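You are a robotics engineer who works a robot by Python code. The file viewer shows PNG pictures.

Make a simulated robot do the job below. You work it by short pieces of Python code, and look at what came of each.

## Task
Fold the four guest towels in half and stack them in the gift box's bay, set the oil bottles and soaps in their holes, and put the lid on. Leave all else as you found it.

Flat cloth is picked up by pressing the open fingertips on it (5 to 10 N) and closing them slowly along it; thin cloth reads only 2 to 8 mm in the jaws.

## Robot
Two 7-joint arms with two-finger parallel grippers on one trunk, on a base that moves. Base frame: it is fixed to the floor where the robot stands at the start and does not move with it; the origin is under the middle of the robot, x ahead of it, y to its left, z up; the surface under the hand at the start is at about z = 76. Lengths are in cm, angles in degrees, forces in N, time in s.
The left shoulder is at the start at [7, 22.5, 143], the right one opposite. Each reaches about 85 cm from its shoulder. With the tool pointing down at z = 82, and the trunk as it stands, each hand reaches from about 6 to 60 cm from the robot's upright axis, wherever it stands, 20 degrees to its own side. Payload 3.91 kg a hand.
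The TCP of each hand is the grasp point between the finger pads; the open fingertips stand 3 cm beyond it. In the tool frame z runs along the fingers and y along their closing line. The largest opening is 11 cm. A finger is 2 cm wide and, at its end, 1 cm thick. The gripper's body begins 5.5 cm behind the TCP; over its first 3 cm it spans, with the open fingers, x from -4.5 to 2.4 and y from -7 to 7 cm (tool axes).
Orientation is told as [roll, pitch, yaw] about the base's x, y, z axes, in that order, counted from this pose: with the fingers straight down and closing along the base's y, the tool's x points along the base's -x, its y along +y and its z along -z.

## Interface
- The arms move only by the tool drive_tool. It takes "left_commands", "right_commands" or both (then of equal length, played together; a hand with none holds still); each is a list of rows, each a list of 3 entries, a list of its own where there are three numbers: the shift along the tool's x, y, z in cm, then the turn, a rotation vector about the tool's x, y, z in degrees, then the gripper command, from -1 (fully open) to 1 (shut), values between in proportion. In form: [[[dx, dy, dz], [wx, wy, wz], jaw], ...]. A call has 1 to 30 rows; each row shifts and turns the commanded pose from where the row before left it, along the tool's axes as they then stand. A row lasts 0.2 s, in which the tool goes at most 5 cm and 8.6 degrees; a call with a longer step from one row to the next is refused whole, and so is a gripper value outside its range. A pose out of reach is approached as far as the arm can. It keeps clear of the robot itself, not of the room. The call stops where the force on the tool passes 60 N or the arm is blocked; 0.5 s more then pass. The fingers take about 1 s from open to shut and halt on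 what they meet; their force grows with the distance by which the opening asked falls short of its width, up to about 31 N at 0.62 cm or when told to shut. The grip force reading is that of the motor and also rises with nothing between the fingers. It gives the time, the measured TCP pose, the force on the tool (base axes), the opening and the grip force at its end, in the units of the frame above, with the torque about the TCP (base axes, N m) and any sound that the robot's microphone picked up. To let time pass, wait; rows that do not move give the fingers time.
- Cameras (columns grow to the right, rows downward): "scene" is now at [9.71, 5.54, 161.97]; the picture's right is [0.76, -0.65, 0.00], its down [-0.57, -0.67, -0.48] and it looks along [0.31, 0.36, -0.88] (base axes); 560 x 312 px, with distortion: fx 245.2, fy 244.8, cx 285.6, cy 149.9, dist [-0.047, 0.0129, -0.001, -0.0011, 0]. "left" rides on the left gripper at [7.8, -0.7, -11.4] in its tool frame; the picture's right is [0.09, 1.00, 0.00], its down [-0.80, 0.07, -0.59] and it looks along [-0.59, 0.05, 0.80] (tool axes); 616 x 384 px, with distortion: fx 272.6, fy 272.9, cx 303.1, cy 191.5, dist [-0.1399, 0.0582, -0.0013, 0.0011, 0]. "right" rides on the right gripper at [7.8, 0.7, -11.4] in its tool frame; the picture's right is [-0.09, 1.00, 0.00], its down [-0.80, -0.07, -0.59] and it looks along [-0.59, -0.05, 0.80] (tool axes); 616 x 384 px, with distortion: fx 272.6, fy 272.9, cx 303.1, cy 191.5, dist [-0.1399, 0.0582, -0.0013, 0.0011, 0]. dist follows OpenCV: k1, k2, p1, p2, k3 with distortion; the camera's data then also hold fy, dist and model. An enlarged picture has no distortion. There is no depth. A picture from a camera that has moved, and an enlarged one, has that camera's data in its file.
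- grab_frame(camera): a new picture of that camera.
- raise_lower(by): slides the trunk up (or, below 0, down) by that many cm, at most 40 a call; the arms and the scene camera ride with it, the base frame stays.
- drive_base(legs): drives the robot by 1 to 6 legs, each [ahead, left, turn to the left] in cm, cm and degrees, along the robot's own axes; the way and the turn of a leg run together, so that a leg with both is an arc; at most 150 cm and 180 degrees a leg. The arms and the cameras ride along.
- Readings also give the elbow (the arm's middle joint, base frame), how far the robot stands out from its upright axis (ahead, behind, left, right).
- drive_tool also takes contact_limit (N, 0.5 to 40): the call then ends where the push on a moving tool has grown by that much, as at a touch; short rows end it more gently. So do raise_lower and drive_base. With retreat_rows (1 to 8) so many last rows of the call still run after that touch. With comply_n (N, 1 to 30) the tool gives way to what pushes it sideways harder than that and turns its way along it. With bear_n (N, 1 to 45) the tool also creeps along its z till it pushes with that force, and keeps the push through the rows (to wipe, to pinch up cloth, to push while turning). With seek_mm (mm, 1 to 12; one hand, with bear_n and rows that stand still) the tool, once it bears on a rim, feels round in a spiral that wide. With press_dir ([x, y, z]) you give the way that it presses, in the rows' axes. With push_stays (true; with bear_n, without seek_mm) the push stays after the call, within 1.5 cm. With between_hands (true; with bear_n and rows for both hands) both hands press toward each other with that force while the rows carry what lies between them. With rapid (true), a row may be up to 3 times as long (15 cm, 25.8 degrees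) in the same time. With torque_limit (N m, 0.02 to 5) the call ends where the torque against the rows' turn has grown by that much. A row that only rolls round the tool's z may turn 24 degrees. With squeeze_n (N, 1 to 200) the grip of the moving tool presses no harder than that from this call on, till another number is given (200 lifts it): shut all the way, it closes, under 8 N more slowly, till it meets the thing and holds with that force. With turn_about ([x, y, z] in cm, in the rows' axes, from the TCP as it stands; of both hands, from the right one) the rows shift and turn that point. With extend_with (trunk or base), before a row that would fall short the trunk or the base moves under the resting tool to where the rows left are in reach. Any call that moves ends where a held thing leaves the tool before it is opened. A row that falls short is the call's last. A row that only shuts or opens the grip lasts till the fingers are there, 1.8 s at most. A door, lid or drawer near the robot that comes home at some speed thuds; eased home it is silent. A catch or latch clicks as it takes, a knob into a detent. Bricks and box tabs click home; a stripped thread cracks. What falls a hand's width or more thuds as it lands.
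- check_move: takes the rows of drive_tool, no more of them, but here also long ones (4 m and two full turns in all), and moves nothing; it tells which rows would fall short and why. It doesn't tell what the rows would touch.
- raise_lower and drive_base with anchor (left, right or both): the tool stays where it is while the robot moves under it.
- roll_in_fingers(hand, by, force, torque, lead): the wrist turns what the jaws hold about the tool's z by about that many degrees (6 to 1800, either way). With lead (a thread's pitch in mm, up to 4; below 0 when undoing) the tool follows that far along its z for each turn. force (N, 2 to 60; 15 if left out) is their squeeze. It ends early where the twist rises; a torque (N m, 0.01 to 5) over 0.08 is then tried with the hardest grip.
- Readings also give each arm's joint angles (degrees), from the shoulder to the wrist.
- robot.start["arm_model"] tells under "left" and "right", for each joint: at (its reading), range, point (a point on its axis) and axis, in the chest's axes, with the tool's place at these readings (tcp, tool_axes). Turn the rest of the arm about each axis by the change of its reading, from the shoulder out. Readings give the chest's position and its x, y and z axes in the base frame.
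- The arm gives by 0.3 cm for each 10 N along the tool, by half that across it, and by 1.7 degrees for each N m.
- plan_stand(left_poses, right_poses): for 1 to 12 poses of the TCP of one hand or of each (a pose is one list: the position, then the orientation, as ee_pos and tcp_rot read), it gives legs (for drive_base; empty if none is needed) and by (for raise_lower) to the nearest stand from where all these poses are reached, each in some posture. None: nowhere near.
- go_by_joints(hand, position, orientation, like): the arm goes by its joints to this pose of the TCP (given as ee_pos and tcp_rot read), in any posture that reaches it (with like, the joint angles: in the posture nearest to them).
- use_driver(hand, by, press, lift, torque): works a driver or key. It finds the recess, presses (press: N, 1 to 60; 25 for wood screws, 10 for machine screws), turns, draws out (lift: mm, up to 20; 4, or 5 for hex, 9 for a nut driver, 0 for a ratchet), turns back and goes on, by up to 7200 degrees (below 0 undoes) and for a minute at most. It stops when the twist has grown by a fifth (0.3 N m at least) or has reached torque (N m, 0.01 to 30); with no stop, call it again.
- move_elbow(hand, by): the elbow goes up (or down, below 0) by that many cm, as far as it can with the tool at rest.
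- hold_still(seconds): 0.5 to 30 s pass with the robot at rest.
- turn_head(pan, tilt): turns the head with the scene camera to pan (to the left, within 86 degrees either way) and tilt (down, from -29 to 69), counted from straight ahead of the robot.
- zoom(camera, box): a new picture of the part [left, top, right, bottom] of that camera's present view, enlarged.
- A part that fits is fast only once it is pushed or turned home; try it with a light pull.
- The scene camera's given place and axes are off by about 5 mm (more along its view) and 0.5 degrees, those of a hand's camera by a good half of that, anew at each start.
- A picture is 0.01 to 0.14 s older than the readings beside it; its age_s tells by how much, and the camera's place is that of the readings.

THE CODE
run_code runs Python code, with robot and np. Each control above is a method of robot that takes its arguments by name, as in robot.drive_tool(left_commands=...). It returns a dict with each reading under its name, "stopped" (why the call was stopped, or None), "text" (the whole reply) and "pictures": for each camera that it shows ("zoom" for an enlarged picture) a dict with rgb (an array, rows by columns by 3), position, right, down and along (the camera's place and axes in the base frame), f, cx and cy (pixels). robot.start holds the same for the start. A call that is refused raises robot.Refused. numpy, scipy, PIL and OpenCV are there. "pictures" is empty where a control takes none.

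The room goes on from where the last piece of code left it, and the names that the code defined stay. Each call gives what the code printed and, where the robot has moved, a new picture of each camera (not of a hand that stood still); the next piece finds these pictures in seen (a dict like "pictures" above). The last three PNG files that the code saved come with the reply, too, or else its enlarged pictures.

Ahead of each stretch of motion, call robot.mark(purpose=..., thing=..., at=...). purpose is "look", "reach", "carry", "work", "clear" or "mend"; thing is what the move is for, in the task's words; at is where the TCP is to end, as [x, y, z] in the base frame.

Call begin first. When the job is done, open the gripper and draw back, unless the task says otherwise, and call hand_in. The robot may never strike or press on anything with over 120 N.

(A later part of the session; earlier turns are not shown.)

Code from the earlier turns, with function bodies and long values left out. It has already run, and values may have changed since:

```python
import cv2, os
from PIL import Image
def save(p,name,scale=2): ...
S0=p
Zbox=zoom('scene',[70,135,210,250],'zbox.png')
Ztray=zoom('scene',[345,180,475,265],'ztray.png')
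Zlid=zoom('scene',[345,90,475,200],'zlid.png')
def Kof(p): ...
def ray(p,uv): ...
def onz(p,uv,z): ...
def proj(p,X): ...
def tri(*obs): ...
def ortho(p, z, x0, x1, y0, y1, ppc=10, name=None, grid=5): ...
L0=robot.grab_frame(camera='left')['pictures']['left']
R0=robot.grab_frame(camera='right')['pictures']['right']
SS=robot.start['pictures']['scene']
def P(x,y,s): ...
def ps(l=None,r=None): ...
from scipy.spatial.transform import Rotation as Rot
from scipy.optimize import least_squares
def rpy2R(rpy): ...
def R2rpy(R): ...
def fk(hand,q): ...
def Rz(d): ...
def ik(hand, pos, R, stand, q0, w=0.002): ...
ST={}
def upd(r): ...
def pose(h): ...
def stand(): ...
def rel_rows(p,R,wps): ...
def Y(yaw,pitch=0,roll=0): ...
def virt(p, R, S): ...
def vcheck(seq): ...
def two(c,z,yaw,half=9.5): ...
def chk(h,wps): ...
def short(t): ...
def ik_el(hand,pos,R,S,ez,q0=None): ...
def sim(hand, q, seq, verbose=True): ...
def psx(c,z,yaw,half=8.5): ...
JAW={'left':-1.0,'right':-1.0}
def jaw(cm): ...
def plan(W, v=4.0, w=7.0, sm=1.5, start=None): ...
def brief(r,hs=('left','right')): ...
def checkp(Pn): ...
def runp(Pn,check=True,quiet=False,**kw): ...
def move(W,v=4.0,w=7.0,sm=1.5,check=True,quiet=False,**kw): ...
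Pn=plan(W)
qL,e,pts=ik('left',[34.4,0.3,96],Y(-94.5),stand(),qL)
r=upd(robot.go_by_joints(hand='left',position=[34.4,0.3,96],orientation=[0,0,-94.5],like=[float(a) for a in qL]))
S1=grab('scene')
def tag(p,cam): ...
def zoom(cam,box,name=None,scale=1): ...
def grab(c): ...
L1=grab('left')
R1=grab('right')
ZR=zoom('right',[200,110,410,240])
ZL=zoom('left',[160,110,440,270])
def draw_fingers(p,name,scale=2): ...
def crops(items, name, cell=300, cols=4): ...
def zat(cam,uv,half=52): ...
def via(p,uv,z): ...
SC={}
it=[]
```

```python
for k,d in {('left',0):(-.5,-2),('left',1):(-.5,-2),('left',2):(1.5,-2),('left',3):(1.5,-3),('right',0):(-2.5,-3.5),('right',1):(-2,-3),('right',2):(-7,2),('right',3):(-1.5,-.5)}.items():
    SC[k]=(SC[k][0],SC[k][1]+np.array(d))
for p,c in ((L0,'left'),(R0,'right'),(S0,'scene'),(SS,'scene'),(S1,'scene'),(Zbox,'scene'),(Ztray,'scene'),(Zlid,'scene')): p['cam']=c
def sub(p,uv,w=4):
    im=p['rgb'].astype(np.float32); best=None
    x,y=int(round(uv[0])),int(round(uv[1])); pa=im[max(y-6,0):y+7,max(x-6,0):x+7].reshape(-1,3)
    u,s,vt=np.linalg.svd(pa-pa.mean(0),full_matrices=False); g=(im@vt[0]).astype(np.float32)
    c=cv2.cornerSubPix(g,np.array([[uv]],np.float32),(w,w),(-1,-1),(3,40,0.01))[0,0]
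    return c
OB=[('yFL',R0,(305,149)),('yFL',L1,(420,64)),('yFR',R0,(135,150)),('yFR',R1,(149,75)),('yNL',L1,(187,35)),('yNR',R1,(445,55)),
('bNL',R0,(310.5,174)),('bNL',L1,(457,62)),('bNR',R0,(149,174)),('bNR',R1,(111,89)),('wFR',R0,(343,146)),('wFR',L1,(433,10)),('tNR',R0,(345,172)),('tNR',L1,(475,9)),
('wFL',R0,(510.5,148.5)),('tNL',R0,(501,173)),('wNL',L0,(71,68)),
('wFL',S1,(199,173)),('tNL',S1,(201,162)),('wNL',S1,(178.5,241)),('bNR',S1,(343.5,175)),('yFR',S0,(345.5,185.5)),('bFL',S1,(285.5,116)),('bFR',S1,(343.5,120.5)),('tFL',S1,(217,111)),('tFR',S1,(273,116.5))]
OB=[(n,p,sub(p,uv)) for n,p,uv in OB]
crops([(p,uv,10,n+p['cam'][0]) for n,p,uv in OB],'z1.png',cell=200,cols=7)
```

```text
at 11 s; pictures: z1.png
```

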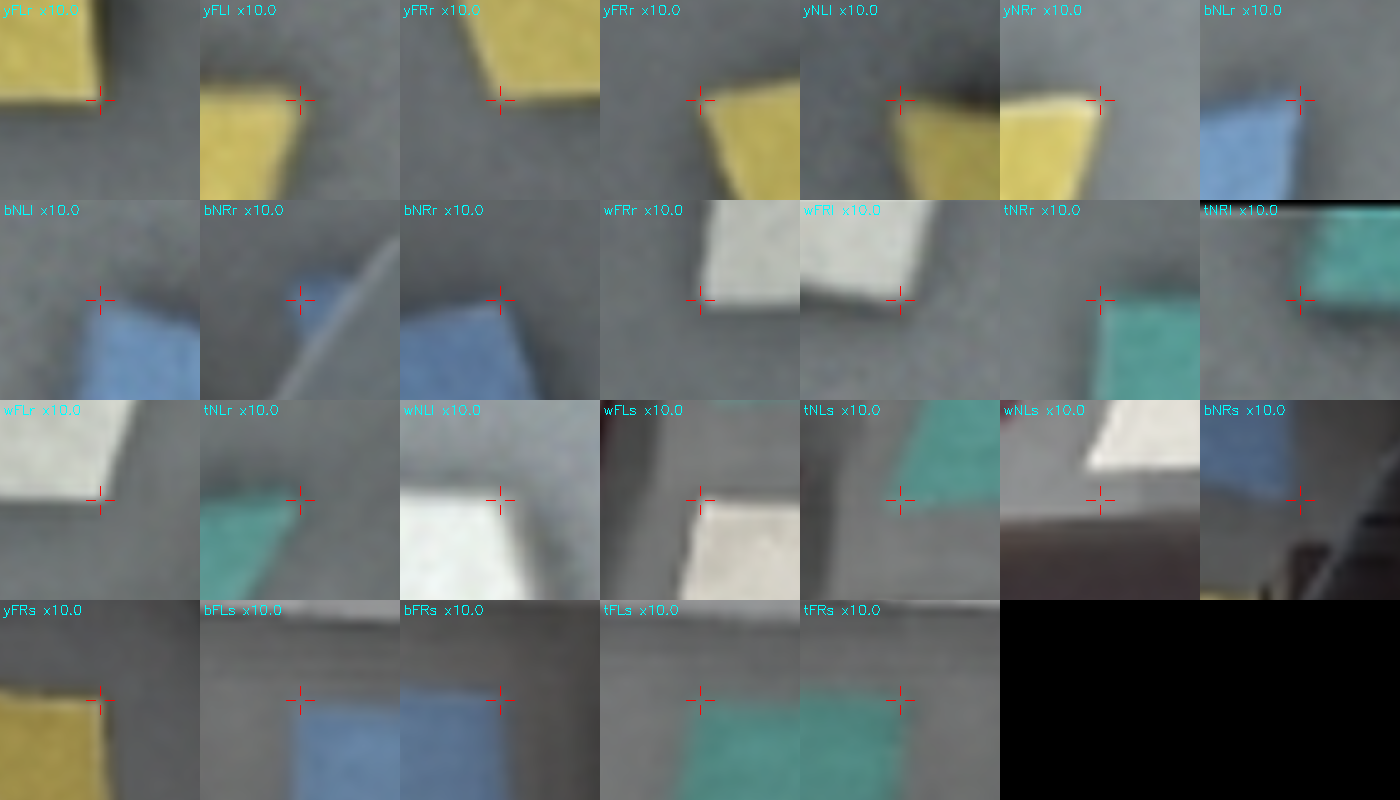

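```python
adj=[(0,.3),(.4,-.7),(0,.3),(-.2,-.2),(-.4,-.3),(.3,-.4),(0,-.6),(-.5,0),(-1.3,-1.8),(0,0),(0,.8),(1,.1),(0,0),(0,0),(.2,.3),(0,0),(.3,-.6),(0,0),(-.8,.5),(-1.5,-3),(-.7,0),(.2,0),(-.5,.3),(.2,-.3),(-.5,.3),(.6,0)]
OBS=[(n,p,uv+np.array(a),0.5) for (n,p,uv),a in zip(OB,adj)]
CAL={c:np.zeros(6) for c in ('left','right','scene')}
def cor(p,d=None):
    d=CAL[p['cam']] if d is None else d
    A=np.stack([p['right'],p['down'],p['along']],1); u,_,vt=np.linalg.svd(A); A=u@vt
    q=dict(p); q['position']=np.array(p['position'])+A@d[:3]
    B=A@Rot.from_rotvec(d[3:],degrees=True).as_matrix(); q['right'],q['down'],q['along']=B.T
    return q
def nominal(p):
    s=-1 if p['cam']=='left' else 1
    q=dict(p); q['position']=np.array([7.8,0.72*s,-11.39])
    q['right']=np.array([-0.0876*s,0.9961,0.0]); q['down']=np.array([-0.801,-0.0705*s,-0.5946]); q['along']=np.array([-0.5924,-0.052*s,0.804])
    return q
FO=[(ZR,-1,1,P(303,171,2)),(ZR,-1,-1,P(339,334,2)),(ZR,1,1,P(833,127,2)),(ZR,1,-1,P(829,300,2)),(ZL,-1,1,P(206,139,2)),(ZL,-1,-1,P(222,260,2)),(ZL,1,1,P(1005,204,2)),(ZL,1,-1,P(971,319,2))]
ZG={}  # name -> height group
ZP={'towel':(76.3,0.7)}
def bundle(OBS,verbose=True):
    names=sorted(set(o[0] for o in OBS)); grp=sorted(set(ZG[n] for n in names if n in ZG))
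    X0=[]
    for n in names:
        ob=[(cor(p),uv) for m,p,uv,s in OBS if m==n]
        X0.append(onz(*ob[0],ZP[ZG[n]][0]) if n in ZG else tri(*ob)[0])
    x0=np.r_[CAL['left'],CAL['right'],CAL['scene'],[2.4,-6,2.2,4.3],[1,0,3],[ZP[g][0] for g in grp],np.ravel(X0)]
    def un(x):
        D=dict(left=x[:6],right=x[6:12],scene=x[12:18]); G=dict(zip(grp,x[25:25+len(grp)]))
        return D,x[18:22],x[22:25],G,dict(zip(names,x[25+len(grp):].reshape(-1,3)))
    def f(x,parts=False):
        D,sc,fg,G,X=un(x); r=[]; cache={}
        for n,p,uv,s in OBS:
            if id(p) not in cache: cache[id(p)]=cor(p,D[p['cam']])
            e=(proj(cache[id(p)],X[n])[0]-uv)*(270/p['f']); r+=list(e/s)
        n1=len(r)
        for (h,k),(z,u) in SC.items():
            e=(proj(cor(nominal(z),D[h]),[sc[0],[-sc[3],-sc[2],sc[2],sc[3]][k],sc[1]])[0]-u)*270/z['f']; r+=list(e/0.4)
        for z,sy,sx,u in FO:
            e=(proj(cor(nominal(z),D[z['cam']]),[sx*fg[0],sy*(z['gap']/2+fg[1]),fg[2]])[0]-u)*270/z['f']; r+=list(e/0.5)
        n2=len(r)
        for c in D:
            k=0.55 if c=='scene' else 0.3
            r+=list(D[c][:3]/np.array([k,k,k*1.5]))+list(D[c][3:]/k)
        r+=[(fg[0]-1)/.1,fg[1]/.1,(fg[2]-3)/.1]
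        r+=[(G[g]-ZP[g][0])/ZP[g][1] for g in grp]+[(X[n][2]-G[ZG[n]])/0.05 for n in names if n in ZG]
        if parts: return np.array(r[:n1]).reshape(-1,2),np.array(r[n1:n2]).reshape(-1,2)
        return np.array(r)
    s=least_squares(f,x0,loss='soft_l1',f_scale=2.0)
    D,sc,fg,G,X=un(s.x); a,b=f(s.x,True)
    for c in D: CAL[c]=D[c].copy()
    if verbose:
        print(D,sc,fg,G); print('rms',np.sqrt((a**2).mean()),np.sqrt((b**2).mean()))
        print('worst',[(OBS[i][0],OBS[i][1]['cam'],a[i].round(1)) for i in np.argsort(-np.abs(a).max(1))[:5]])
    return X
for o in OBS: ZG[o[0]]='towel'
X=bundle(OBS)
for n in X: print(n,X[n])
```

```text
{'left': array([ 0.32,  0.1 , -0.2 ,  0.27,  0.22, -0.02]), 'right': array([ 0.25,  0.17,  0.31, -0.32,  0.11,  0.08]), 'scene': array([ 0.05,  0.42,  1.19, -0.49, -0.  , -0.57])} [ 2.22 -6.21  2.58  4.7 ] [0.96 0.07 3.  ] {'towel': np.float64(76.37455266296313)}
rms 0.25793923854801054 0.36436205295488305
worst [('bNR', 'right', array([-0.9, -0.4])), ('bNR', 'right', array([-0.4,  0.6])), ('yFR', 'right', array([0.5, 0.1])), ('tNL', 'scene', array([-0.3,  0.5])), ('wFL', 'scene', array([ 0.3, -0.4]))]
bFL [77.07  0.48 76.37]
bFR [ 74.75 -24.32  76.37]
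bNL [51.73  3.22 76.37]
bNR [ 49.53 -21.66  76.35]
tFL [79.23 30.41 76.37]
tFR [76.95  5.73 76.37]
tNL [54.14 32.88 76.38]
tNR [51.9   8.16 76.37]
wFL [49.97 32.71 76.37]
wFR [47.68  7.82 76.37]
wNL [24.86 35.34 76.38]
yFL [47.76  2.8  76.38]
yFR [ 45.46 -21.98  76.39]
yNL [22.55  5.4  76.37]
yNR [ 20.39 -19.37  76.37]
at 11 s; pictures: none, as the robot has not moved
```

```python
TW={'yellow':((34.04,-8.29),-5.1)}
HALF=8.5
def both(c,z,yaw,j=None,half=None,sp=None):
    a,b=two(c,z,yaw,half or HALF); e=() if sp is None else (sp,)
    return a+(j,)+e,b+(j,)+e
def W2(*w): return {'left':[x[0] for x in w],'right':[x[1] for x in w]}
def pinch(op=4.5,force=7,still=6,n=10):
    rows=[[[0,0,0],[0,0,0],jaw(op)]]*still+[[[0,0,0],[0,0,0],jaw(op*(1-(k+1)/n))] for k in range(n)]+[[[0,0,0],[0,0,0],1.0]]*2
    r=upd(robot.drive_tool(left_commands=rows,right_commands=rows,bear_n=force)); JAW['left']=JAW['right']=1.0; brief(r); return r
c,yaw=TW['yellow']
robot.mark(purpose="reach", thing="yellow guest towel", at=[c[0],c[1],79.4])
r=move(W2(both(c,83,yaw,jaw(4.5)),both(c,80.2,yaw,jaw(4.5),sp=1.5)),v=3)
robot.mark(purpose="work", thing="yellow guest towel (pinch along its middle line)", at=[c[0],c[1],79.4])
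r=pinch()
```

```text
t=13.8 stopped=None base=[0.07, -0.21, 0.0] chest=143.0
 l p=[34.74, 0.26, 80.23] r=[-0.1, 0.0, -95.3] F=[0.3, -1.5, -0.7] gap=4.48 gf=0.1 q=[1, 1, -40, 71, -4, -71, -52] el=[9.0, 21.8, 113.1]
 r p=[33.25, -16.56, 80.23] r=[-0.1, 0.0, 84.9] F=[1.4, -1.5, 0.3] gap=4.62 gf=0.0 q=[-8, 18, -24, 84, -33, -65, -28] el=[4.9, -31.19, 114.4]
 >> left joints allow a turn about the tool's z of: [250.0, -60.0]
 >> right joints allow a turn about the tool's z of: [140.0, -240.0]
t=26.4 stopped=None base=[0.07, -0.21, 0.0] chest=143.0
 l p=[34.8, 0.14, 79.42] r=[0.2, -0.2, -95.3] F=[-0.6, -2.5, 7.1] gap=0.70 gf=13.9 q=[2, 0, -40, 68, -4, -69, -52] el=[9.4, 21.5, 113.1]
 r p=[33.36, -16.57, 79.35] r=[-0.4, -0.2, 84.9] F=[0.0, -1.7, 7.0] gap=0.41 gf=30.7 q=[-7, 19, -25, 81, -32, -63, -28] el=[5.4, -31.3, 114.3]
 >> left joints allow a turn about the tool's z of: [250.0, -50.0]
 >> right joints allow a turn about the tool's z of: [130.0, -240.0]
at 26 s; pictures: scene, right, left
```

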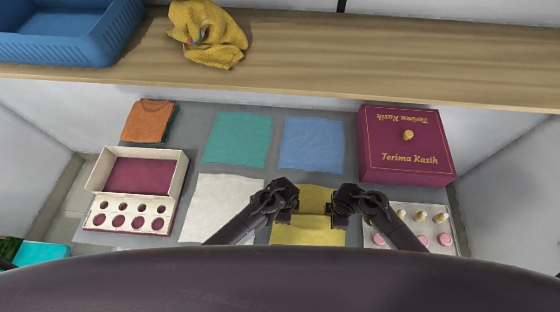

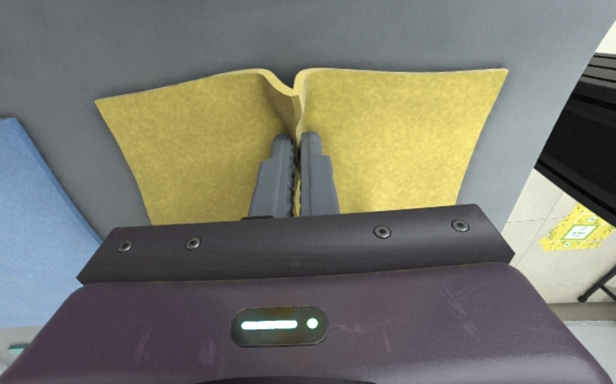

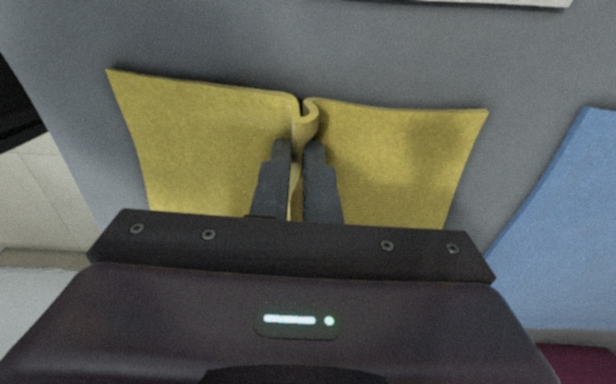

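```python
def pair(z,x0,x1,y0,y1,name,ppc=20,grid=5):
    a=ortho(cor(grab('left')),z,x0,x1,y0,y1,ppc,grid=grid); b=ortho(cor(grab('right')),z,x0,x1,y0,y1,ppc,grid=grid)
    Image.fromarray(np.hstack([a,b])).save(name)
pair(76.35,18,50,-25,8,'o1.png')
robot.mark(purpose="work", thing="yellow guest towel (lift so it folds in half)", at=[c[0],c[1],95])
r=move(W2(both(c,82,yaw,sp=1.2),both(c,95,yaw,sp=2.0)),v=2)
zoom('scene',[230,150,400,260],'z1.png',2);
```

```text
t=29.1 stopped=None base=[0.07, -0.21, 0.0] chest=143.0
 l p=[34.85, 0.13, 94.7] r=[-0.4, 0.1, -94.8] F=[0.2, -3.9, -1.1] gap=0.44 gf=31.1 q=[-4, 2, -37, 99, -7, -95, -51] el=[6.5, 22.5, 113.0]
 r p=[33.26, -16.75, 94.76] r=[0.1, 0.1, 85.0] F=[2.4, -0.6, 0.5] gap=0.41 gf=31.3 q=[-17, -5, 4, 110, -57, -95, -34] el=[-0.0, -19.8, 113.9]
 >> left joints allow a turn about the tool's z of: [150.0, -40.0]
 >> right joints allow a turn about the tool's z of: [300.0, -40.0]
at 30 s; pictures: scene, right, left, o1.png, z1.png
```

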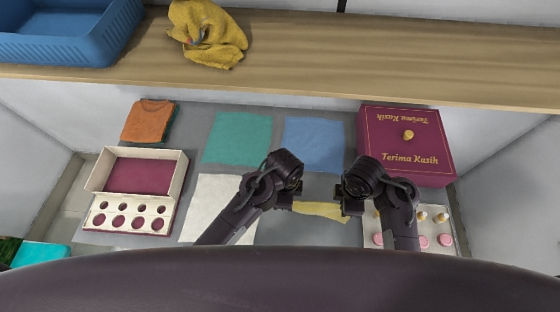

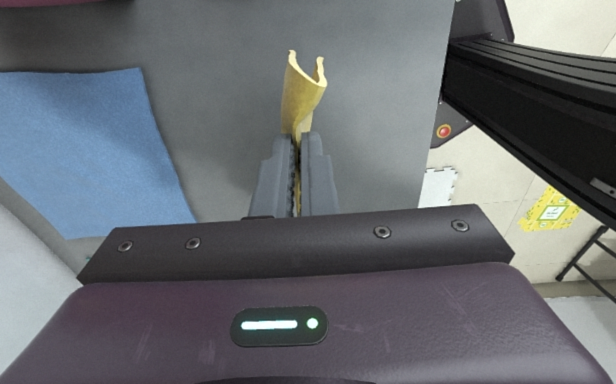

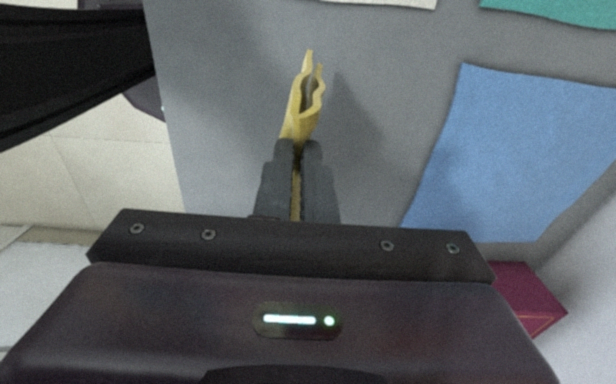

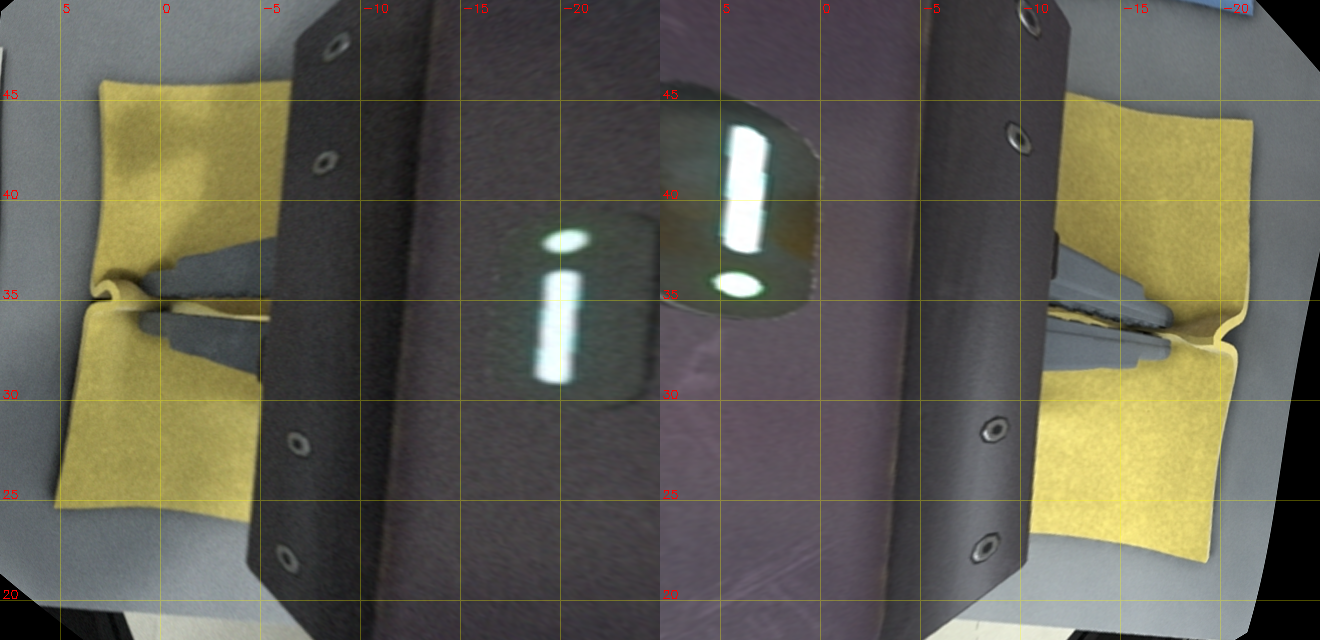

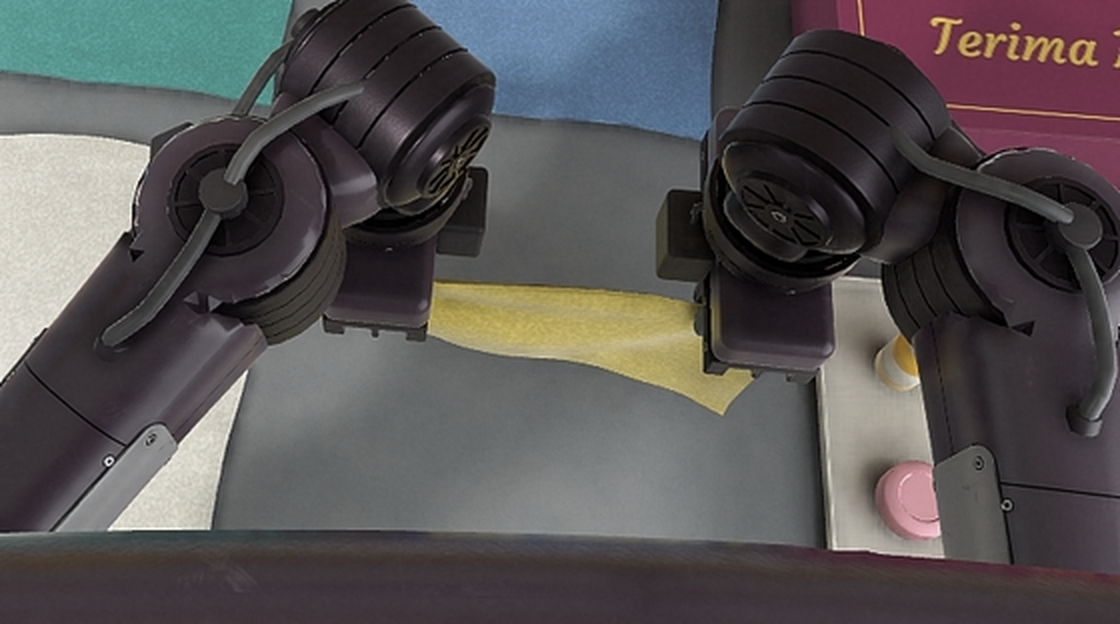

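```python
robot.mark(purpose="carry", thing="yellow guest towel to the gift box's bay", at=[29.5,43,94.7])
r=upd(robot.drive_base(legs=[[-4.3,51,0]])); brief(r)
L2=grab('left');R2=grab('right');S2=grab('scene')
ZB2=zoom('scene',[215,130,365,255],'z1.png',2)
```

```text
t=34.2 stopped=None base=[-3.95, 51.02, 0.1] chest=143.4
 l p=[30.32, 51.16, 94.8] r=[-0.1, 0.7, -94.8] F=[-0.1, -4.5, -0.7] gap=0.44 gf=31.3 q=[-9, 3, -30, 103, -9, -93, -56] el=[-0.5, 74.1, 113.2]
 r p=[28.8, 34.18, 94.84] r=[0.6, -0.2, 84.9] F=[2.5, 0.8, 0.7] gap=0.41 gf=31.3 q=[-16, -2, -5, 109, -55, -97, -26] el=[-3.6, 29.7, 113.7]
at 36 s; pictures: scene, right, left, z1.png
```

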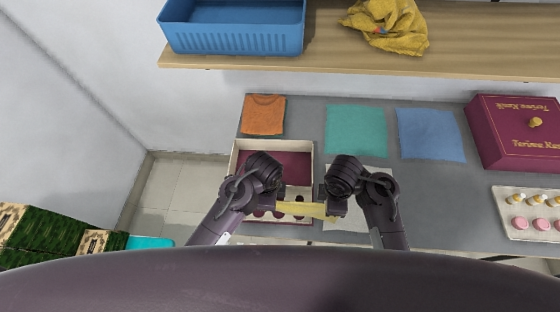

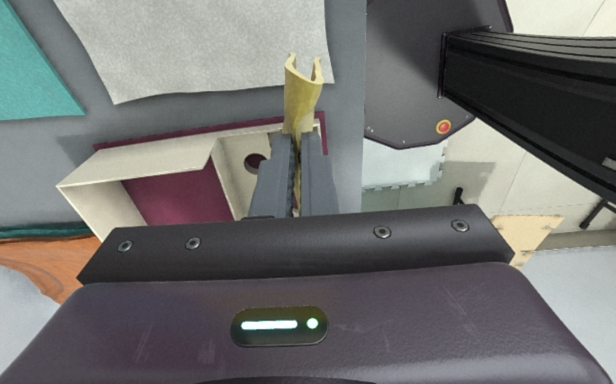

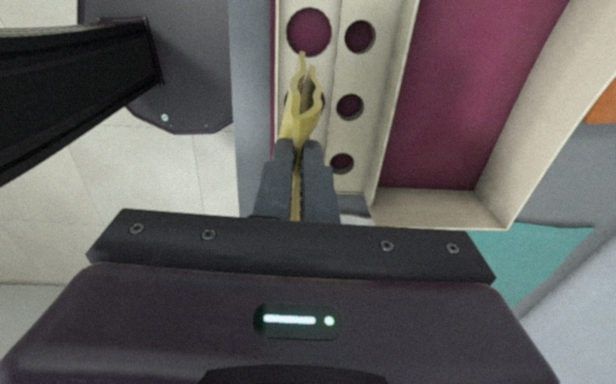

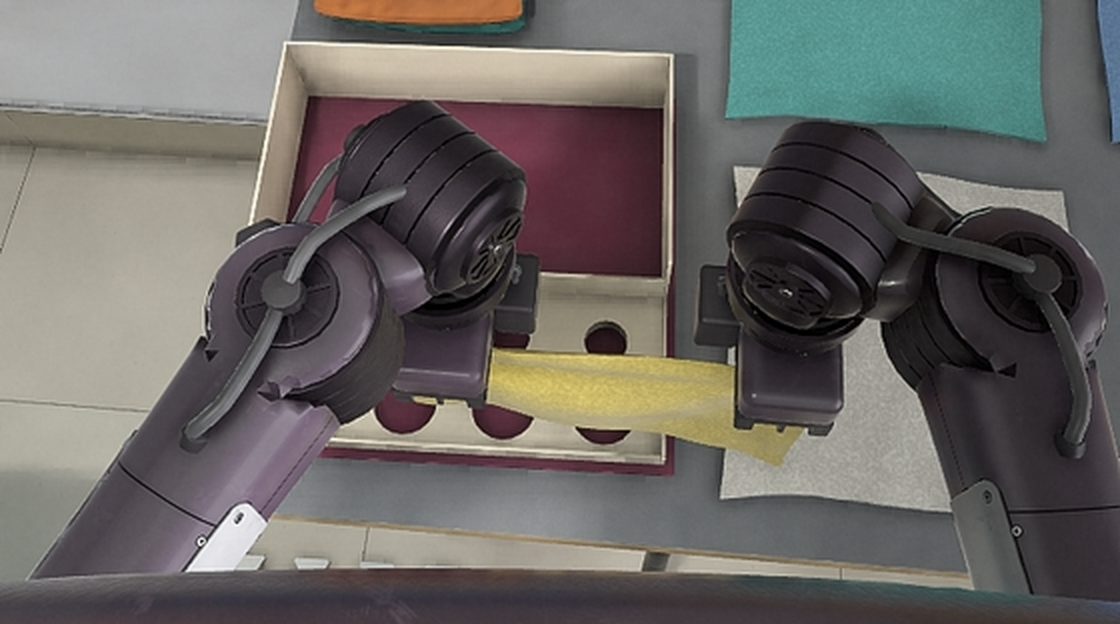

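```python
print(r['text'])
L2=grab('left');R2=grab('right');S2=grab('scene')
ZR2=zoom('right',[40,90,350,250],'z1.png',2)
ZL2=zoom('left',[260,0,616,230],'z2.png',2)
zoom('right',[350,90,616,260],'z3.png',2);
```

```text
clock: 34.2
left_ee_pos: [30.32, 51.16, 94.8]
left_tcp_rot: [-0.1, 0.7, -94.8]
left_ft_force: [-0.1, -4.5, -0.7]
left_wrist_torque: [0.38, -0.06, -0.08]
left_finger_gap: 0.44
left_finger_force: 31.3
left_joint angles: [-9.1, 3.4, -29.9, 103.0, -8.9, -92.6, -56.0]
left_elbow: [-0.5, 74.1, 113.2]
right_ee_pos: [28.8, 34.18, 94.84]
right_tcp_rot: [0.6, -0.2, 84.9]
right_ft_force: [2.5, 0.8, 0.7]
right_wrist_torque: [0.37, 0.41, 0.04]
right_finger_gap: 0.41
right_finger_force: 31.3
right_joint angles: [-15.7, -2.3, -5.2, 108.8, -54.6, -96.8, -26.0]
right_elbow: [-3.6, 29.7, 113.7]
trunk travel left (down, up): [-92.6, 1.4]
robot x, y, heading: [-3.95, 51.02, 0.1]
stands out: [41.0, 26.0, 26.0, 34.0]
chest position: [-4.13, 45.46, 143.44]
chest axes: [[1.0, 0.0015, -0.0021], [-0.0014, 0.9993, 0.0372], [0.0022, -0.0372, 0.9993]]
head pan, tilt: [0.0, 59.9]
at 36 s; pictures: z1.png, z2.png, z3.png
```

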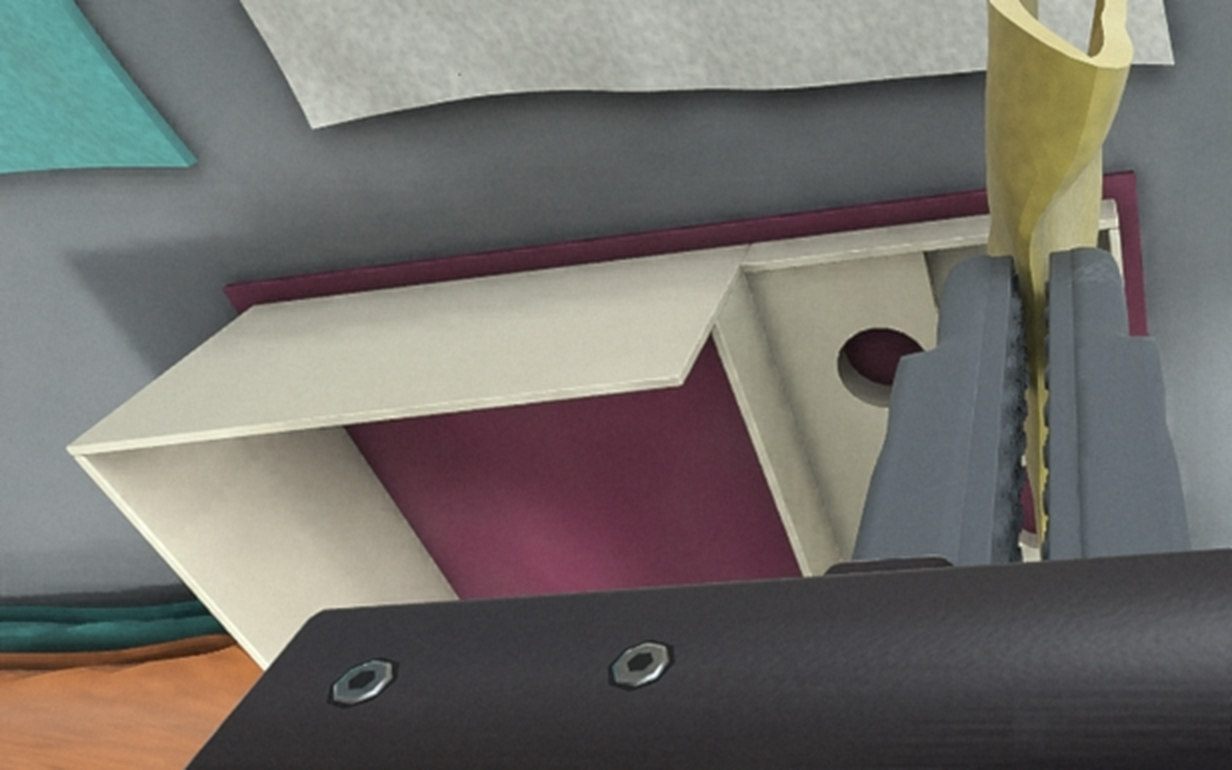

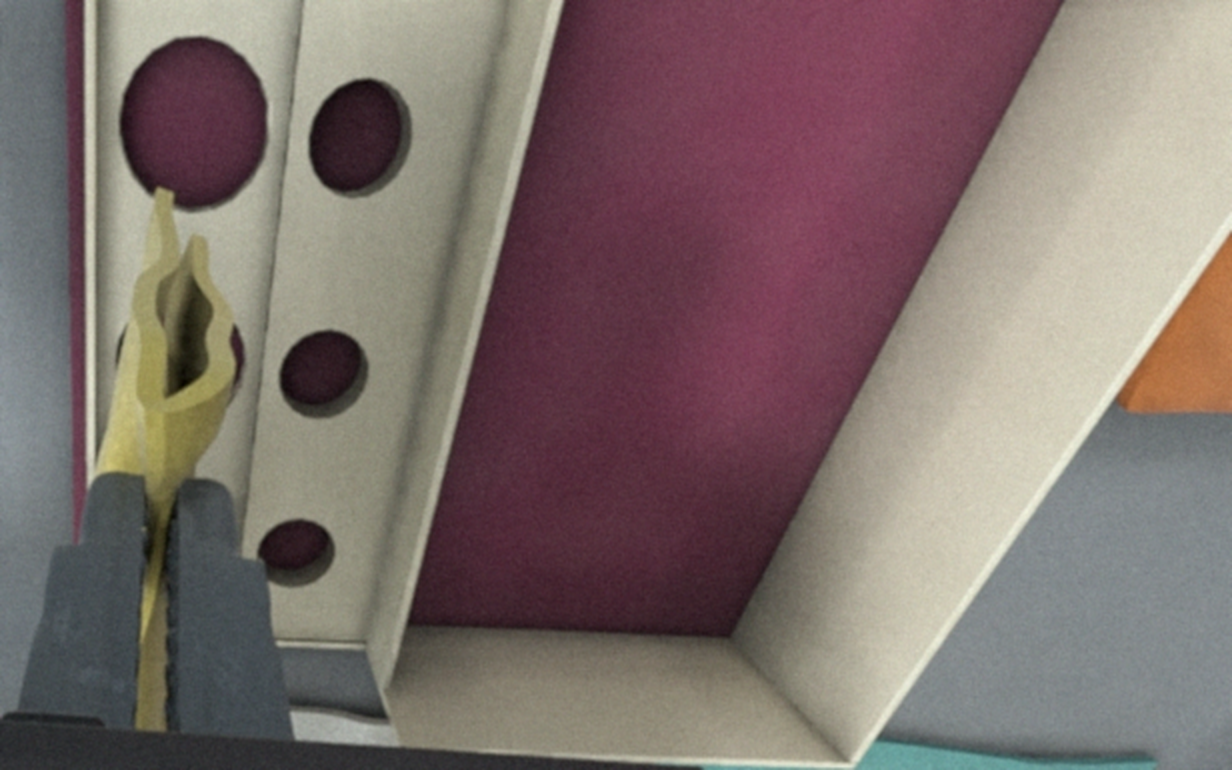

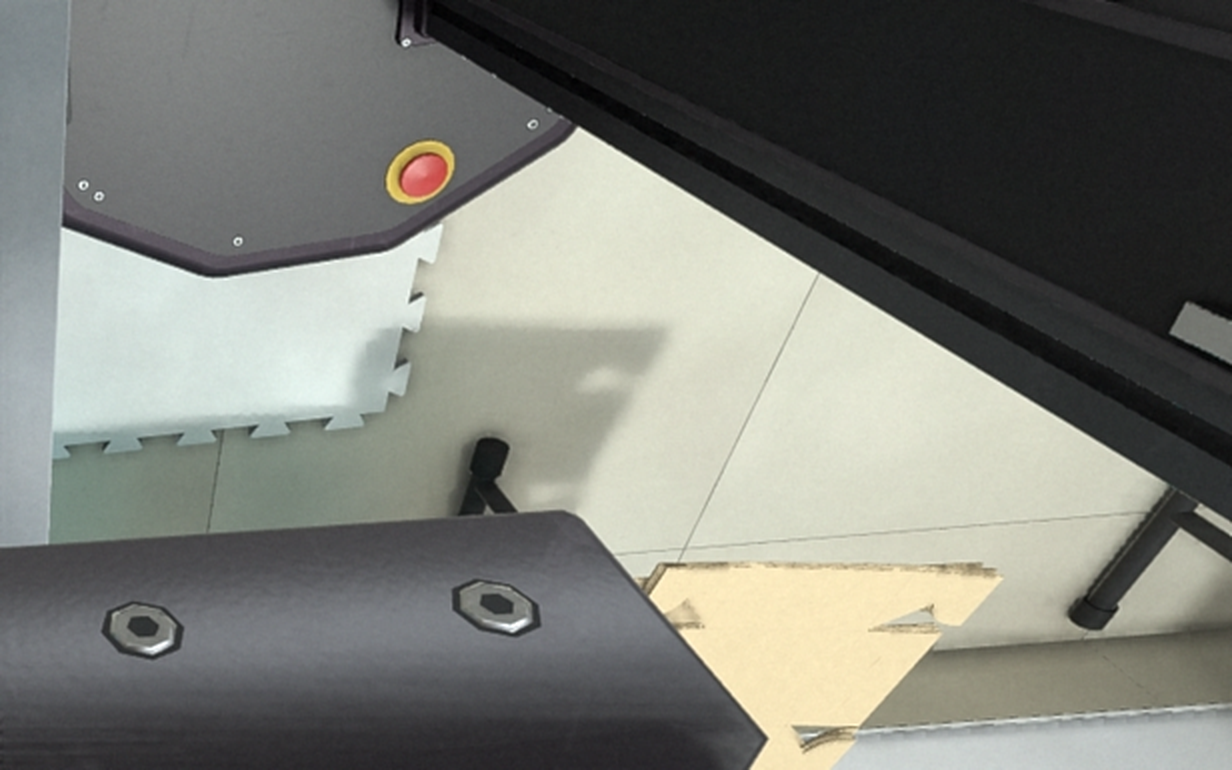

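```python
a=ortho(cor(L0),1.2,-40,45,30,130,6,grid=10); b=ortho(cor(R2),1.2,-40,45,30,130,6,grid=10)
Image.fromarray(np.hstack([a,b])).save('o1.png')
NB=[('topFR',ZR2,P(68,449,2)),('topFR',ZB2,P(673,54,2)),('topFR',Zbox,(398,39.5)),('topFR',R0,P(1132,421,2)),
('topFL',ZB2,P(284,42,2)),('topFL',Zbox,(188,28.5)),
('topNR',ZR2,P(682,380,2)),('topNR',Zbox,(361,156)),('topNR',L0,P(186,353,2)),
('flFR',ZL2,P(732,636,2)),('flFR',ZB2,P(663,107,2)),('flFR',Zbox,(387,65)),
('flFL',ZB2,P(309,97,2)),('flFL',Zbox,(223,57)),
('divR',ZR2,P(713,328,2)),('divR',ZL2,P(385,690,2)),('divR',ZB2,P(668,279,2)),
('plNR',ZR2,P(1135,174,2)),('plNR',ZB2,P(674,471,2)),('plNR',Zbox,(366,270)),('plNR',L0,P(196,163,2)),
('plFR',ZR2,P(224,288,2)),('plFR',Zbox,(423,63)),('plFR',R0,P(1039,362,2)),
('wFL',ZR2,P(313,129,2)),('wNL',ZR2,P(1174,66,2)),('tNL',ZR2,P(196,163,2)),('wFL',ZB2,P(733,167,2)),('wNL',ZB2,P(719,497,2)),('tNL',ZB2,P(725,116,2)),('tNR',ZB2,P(1047,140,2)),('wFR',ZB2,P(1063,191,2))]
crops([(p,uv,18,n+p['cam'][0]) for n,p,uv in NB],'z1.png',cell=170,cols=8)
for n in sorted(set(o[0] for o in NB)):
    ob=[(cor(p),uv) for m,p,uv in NB if m==n]
    if n in X: print(n,X[n],[onz(p,uv,76.37) for p,uv in ob])
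    else: print(n,tri(*ob))
```

```text
divR (array([38.78, 38.7 , 81.22]), [0.15, 0.13, 0.24])
flFL (array([56.56, 66.79, 75.94]), [0.0, 0.0])
flFR (array([53.21, 39.41, 79.73]), [0.8, 1.24, 0.85])
plFR (array([56.05, 36.91, 76.09]), [0.2, 0.15, 0.12])
plNR (array([26.6 , 38.38, 76.  ]), [0.19, 0.11, 0.13, 0.07])
tNL [54.14 32.88 76.38] [array([54.12, 33.12, 76.37]), array([54.3 , 32.98, 76.37])]
tNR [51.9   8.16 76.37] [array([51.97,  8.04, 76.37])]
topFL (array([57.05, 67.25, 83.57]), [0.05, 0.05])
topFR (array([55.31, 37.59, 84.29]), [0.16, 0.02, 0.12, 0.05])
topNR (array([38.75, 38.63, 84.12]), [0.13, 0.1, 0.04])
wFL [49.97 32.71 76.37] [array([50.09, 32.82, 76.37]), array([49.76, 32.66, 76.37])]
wFR [47.68  7.82 76.37] [array([47.57,  7.7 , 76.37])]
wNL [24.86 35.34 76.38] [array([25.05, 35.51, 76.37]), array([24.82, 35.33, 76.37])]
at 36 s; pictures: o1.png, z1.png
```

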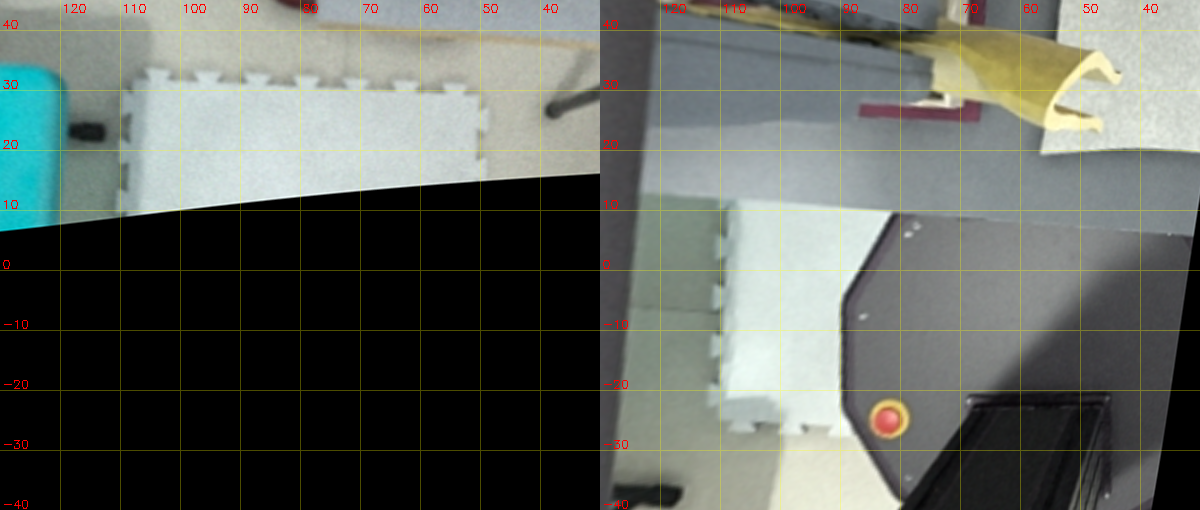

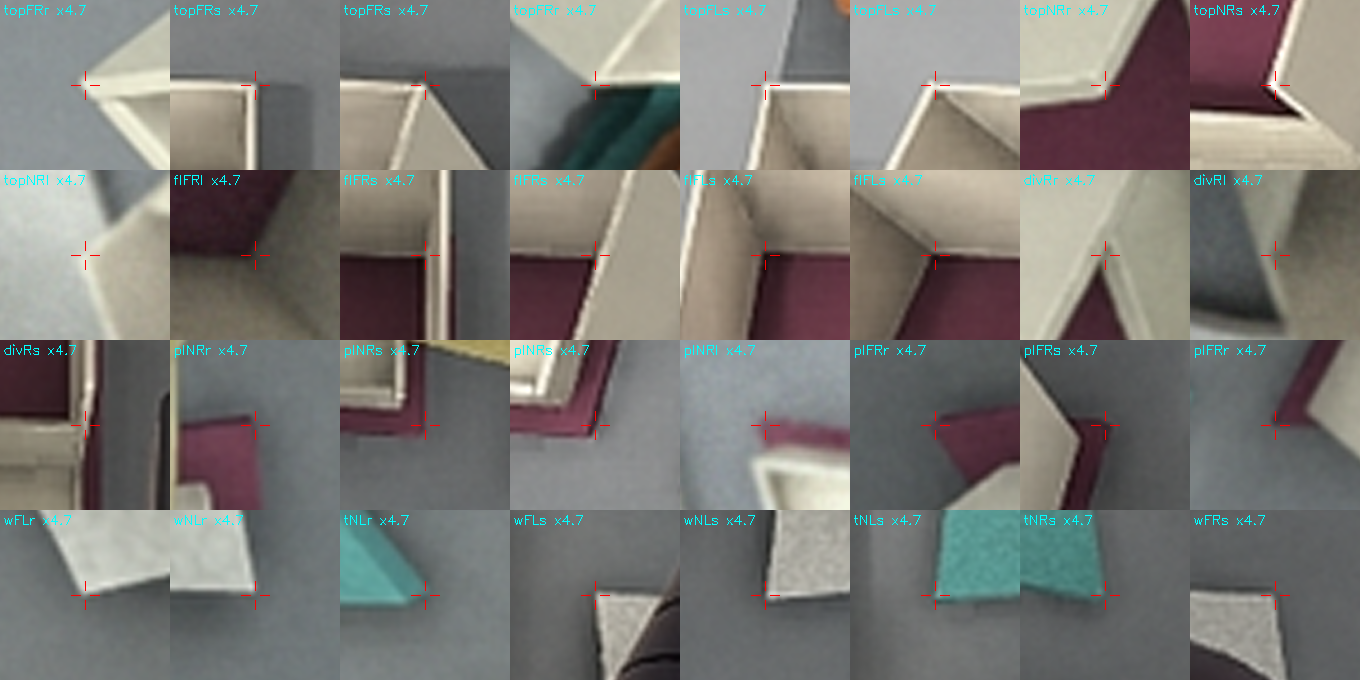

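```python
ZS2=zoom('scene',[290,0,450,90],'z1.png',2)
BAY=np.array([47.8,52.8]); BYAW=-3.0; FL=76.3
def bay(u): return BAY+(u-8.05)*np.array([np.cos(np.radians(BYAW)),np.sin(np.radians(BYAW))])
def B(u,h,j=None,sp=None): return both(bay(u),FL+3+h,BYAW,j,sp=sp)
def lay_path(h0=0.0,uf=11.8):
    return [B(-6,13.6),B(1,12.0,sp=2.5),B(5.5,7.0+h0*0.5,sp=1.8),B(8,3.6+h0*0.8,sp=1.5),B(uf,1.1+h0,sp=1.0)]
C=stand()
for dz in (-8,-11,-14):
    S=C[:3]+[C[3]+dz]
    seq=[(S,pose('left'),pose('right'))]+[(S,w[0][:2],w[1][:2]) for w in lay_path()]
    print(dz,short(vcheck(seq)))
```

```text
-8 every row is in reach
-11 every row is in reach
-14 left hand would fall short: row 1, 2 (row 1: joint 6 at its end (1 is at the shoulder); short by 1.4 cm and 0.0 degrees; another posture of the arm reaches the last pose) || right hand would fall short: row 1, 2 (row 1: joint 6 at its end (1 is at the shoulder); short by 0.7 cm and 0.0 degrees; another posture of the arm reaches the last pose)
at 36 s; pictures: scene, z1.png
```

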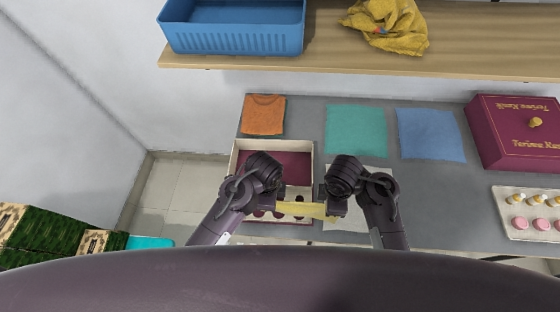

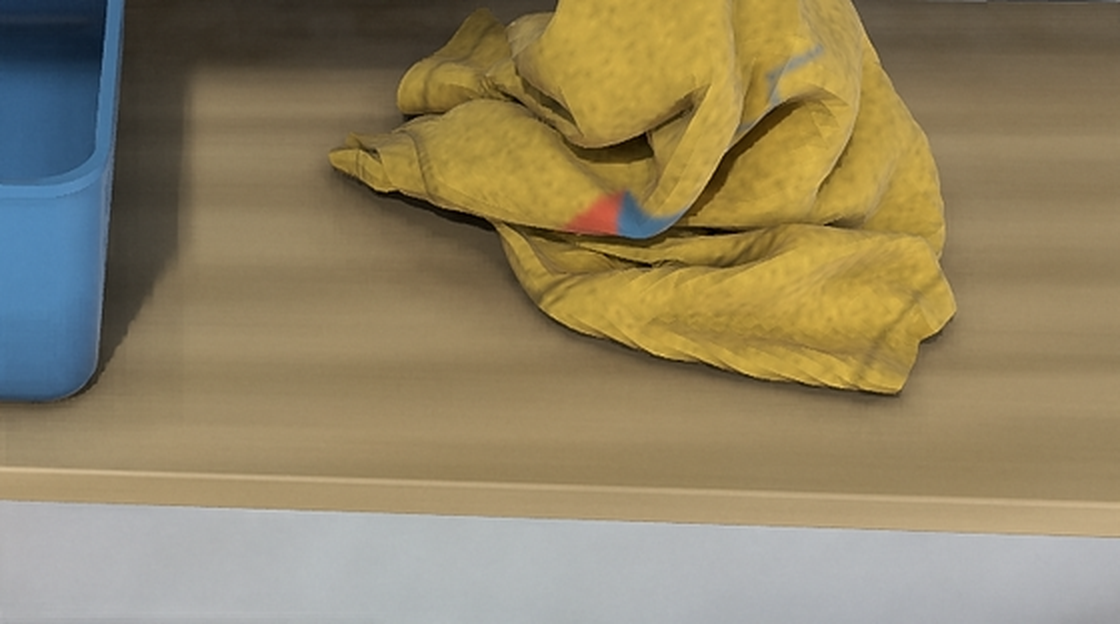

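```python
t=tri((cor(ZS2),P(897,391,2)),(cor(S0),P(697,207,3))); print('cloth on shelf',t)
zs=t[0][2]
print('front top',onz(cor(ZS2),P(560,481,2),zs-0.3),[onz(cor(S0),P(*uv,3),zs-0.3) for uv in [(10,214),(840,261),(1670,322)]])
robot.mark(purpose="carry", thing="yellow guest towel into the gift box's bay", at=[*bay(11.8),80.4])
r=upd(robot.raise_lower(by=-11,anchor='both')); brief(r)
r=move(W2(*lay_path()),v=3,sm=2)
pair(77,34,62,34,72,'o1.png',ppc=17)
```

```text
cloth on shelf (array([ 57.44,  13.19, 120.1 ]), [0.02, 0.02])
front top [ 53.47  25.95 119.8 ] [array([ 56.74,  69.24, 119.8 ]), array([ 52.08,   1.8 , 119.8 ]), array([ 47.59, -61.01, 119.8 ])]
t=37.7 stopped=None base=[-3.95, 51.03, 0.1] chest=140.5
 l p=[30.1, 51.52, 94.83] r=[0.2, 1.2, -94.8] F=[-0.8, -5.7, -0.6] gap=0.44 gf=31.2 q=[-10, 4, -30, 108, -7, -97, -58] el=[-0.7, 74.3, 110.3]
 r p=[28.79, 34.39, 94.84] r=[0.7, -0.6, 85.0] F=[2.1, 3.0, 0.1] gap=0.41 gf=31.0 q=[-17, -9, -2, 113, -56, -103, -31] el=[-4.0, 32.89, 111.2]
 >> right hand out of reach, approached as far as the arm can: row 1
t=42.1 stopped=None base=[-3.95, 51.03, 0.1] chest=140.5
 l p=[52.11, 61.0, 80.48] r=[0.0, -0.3, -92.9] F=[-2.0, -4.9, 4.1] gap=0.44 gf=30.9 q=[35, -4, -10, 28, -11, -62, -73] el=[21.2, 70.9, 116.7]
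 r p=[50.99, 43.86, 80.55] r=[-0.7, 0.2, 86.7] F=[1.7, 0.4, 2.4] gap=0.41 gf=31.0 q=[44, -12, -30, 14, -18, -56, -42] el=[24.1, 35.3, 120.3]
 >> left joints allow a turn about the tool's z of: [120.0, -280.0]
 >> right joints allow a turn about the tool's z of: [50.0, -140.0]
at 42 s; pictures: scene, right, left, o1.png
```

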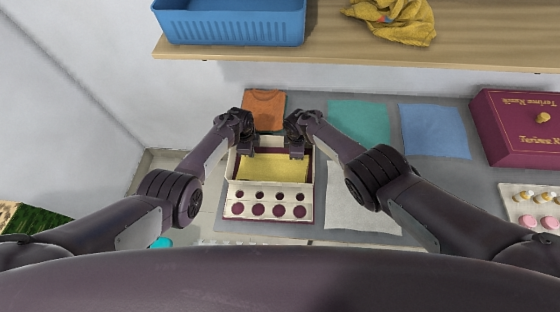

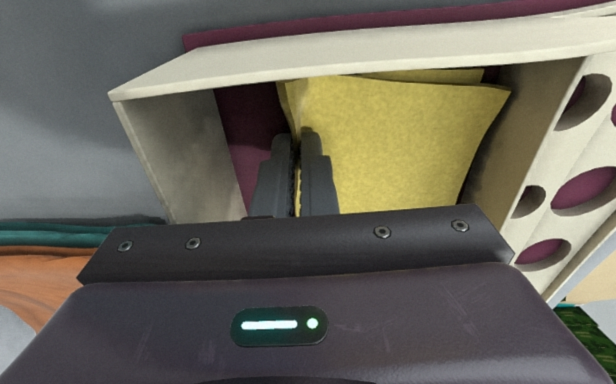

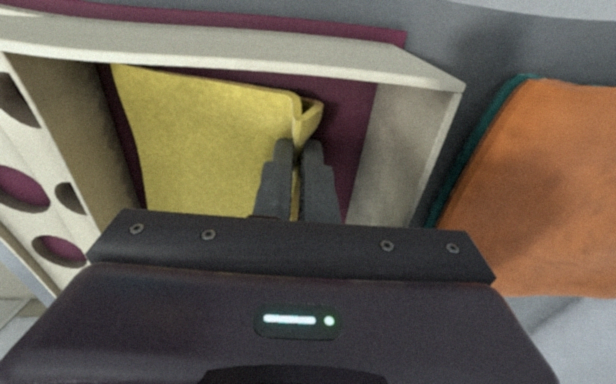

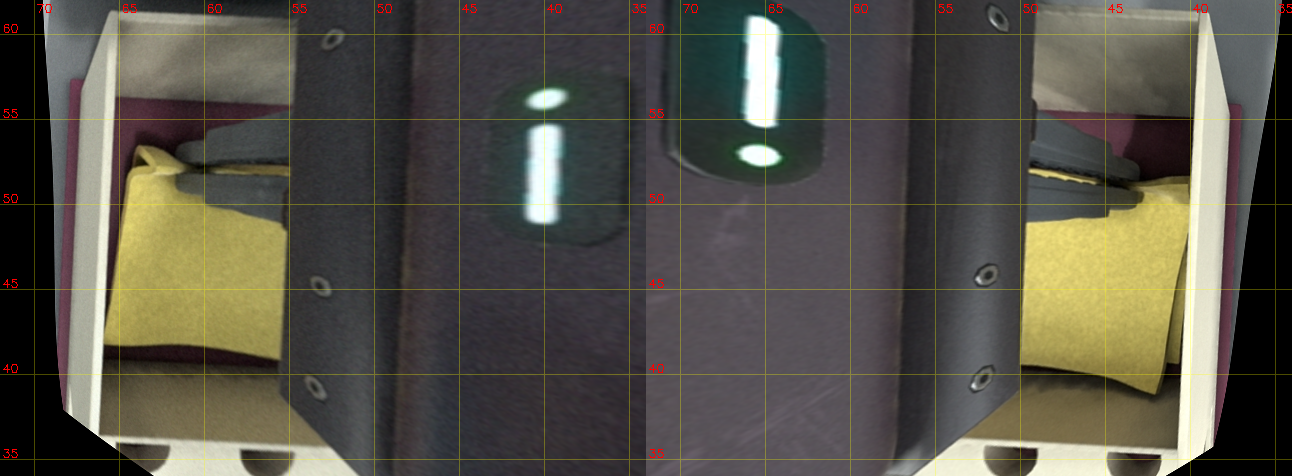

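```python
zoom('right',[250,40,600,250],'z1.png',2)
zoom('scene',[220,130,330,200],'z2.png',2)
zoom('scene',[440,45,560,110],'z3.png',2)
print(ST['chest position'],ST['chest axes'])
for du in (0.5,1.0,1.3):
    print(du,short(checkp(plan(W2(B(11.8+du,1.2))))))
```

```text
[-3.92, 45.61, 140.53] [[1.0, 0.0017, -0.0037], [-0.0015, 0.9993, 0.037], [0.0038, -0.037, 0.9993]]
0.5 every row is in reach
1.0 every row is in reach
1.3 right hand would fall short: row 1 (row 1: the arm would meet the robot's body; short by 0.4 cm and 0.0 degrees; the last pose is in reach with the trunk moved by -10.0 cm)
at 42 s; pictures: scene, z1.png, z2.png, z3.png
```

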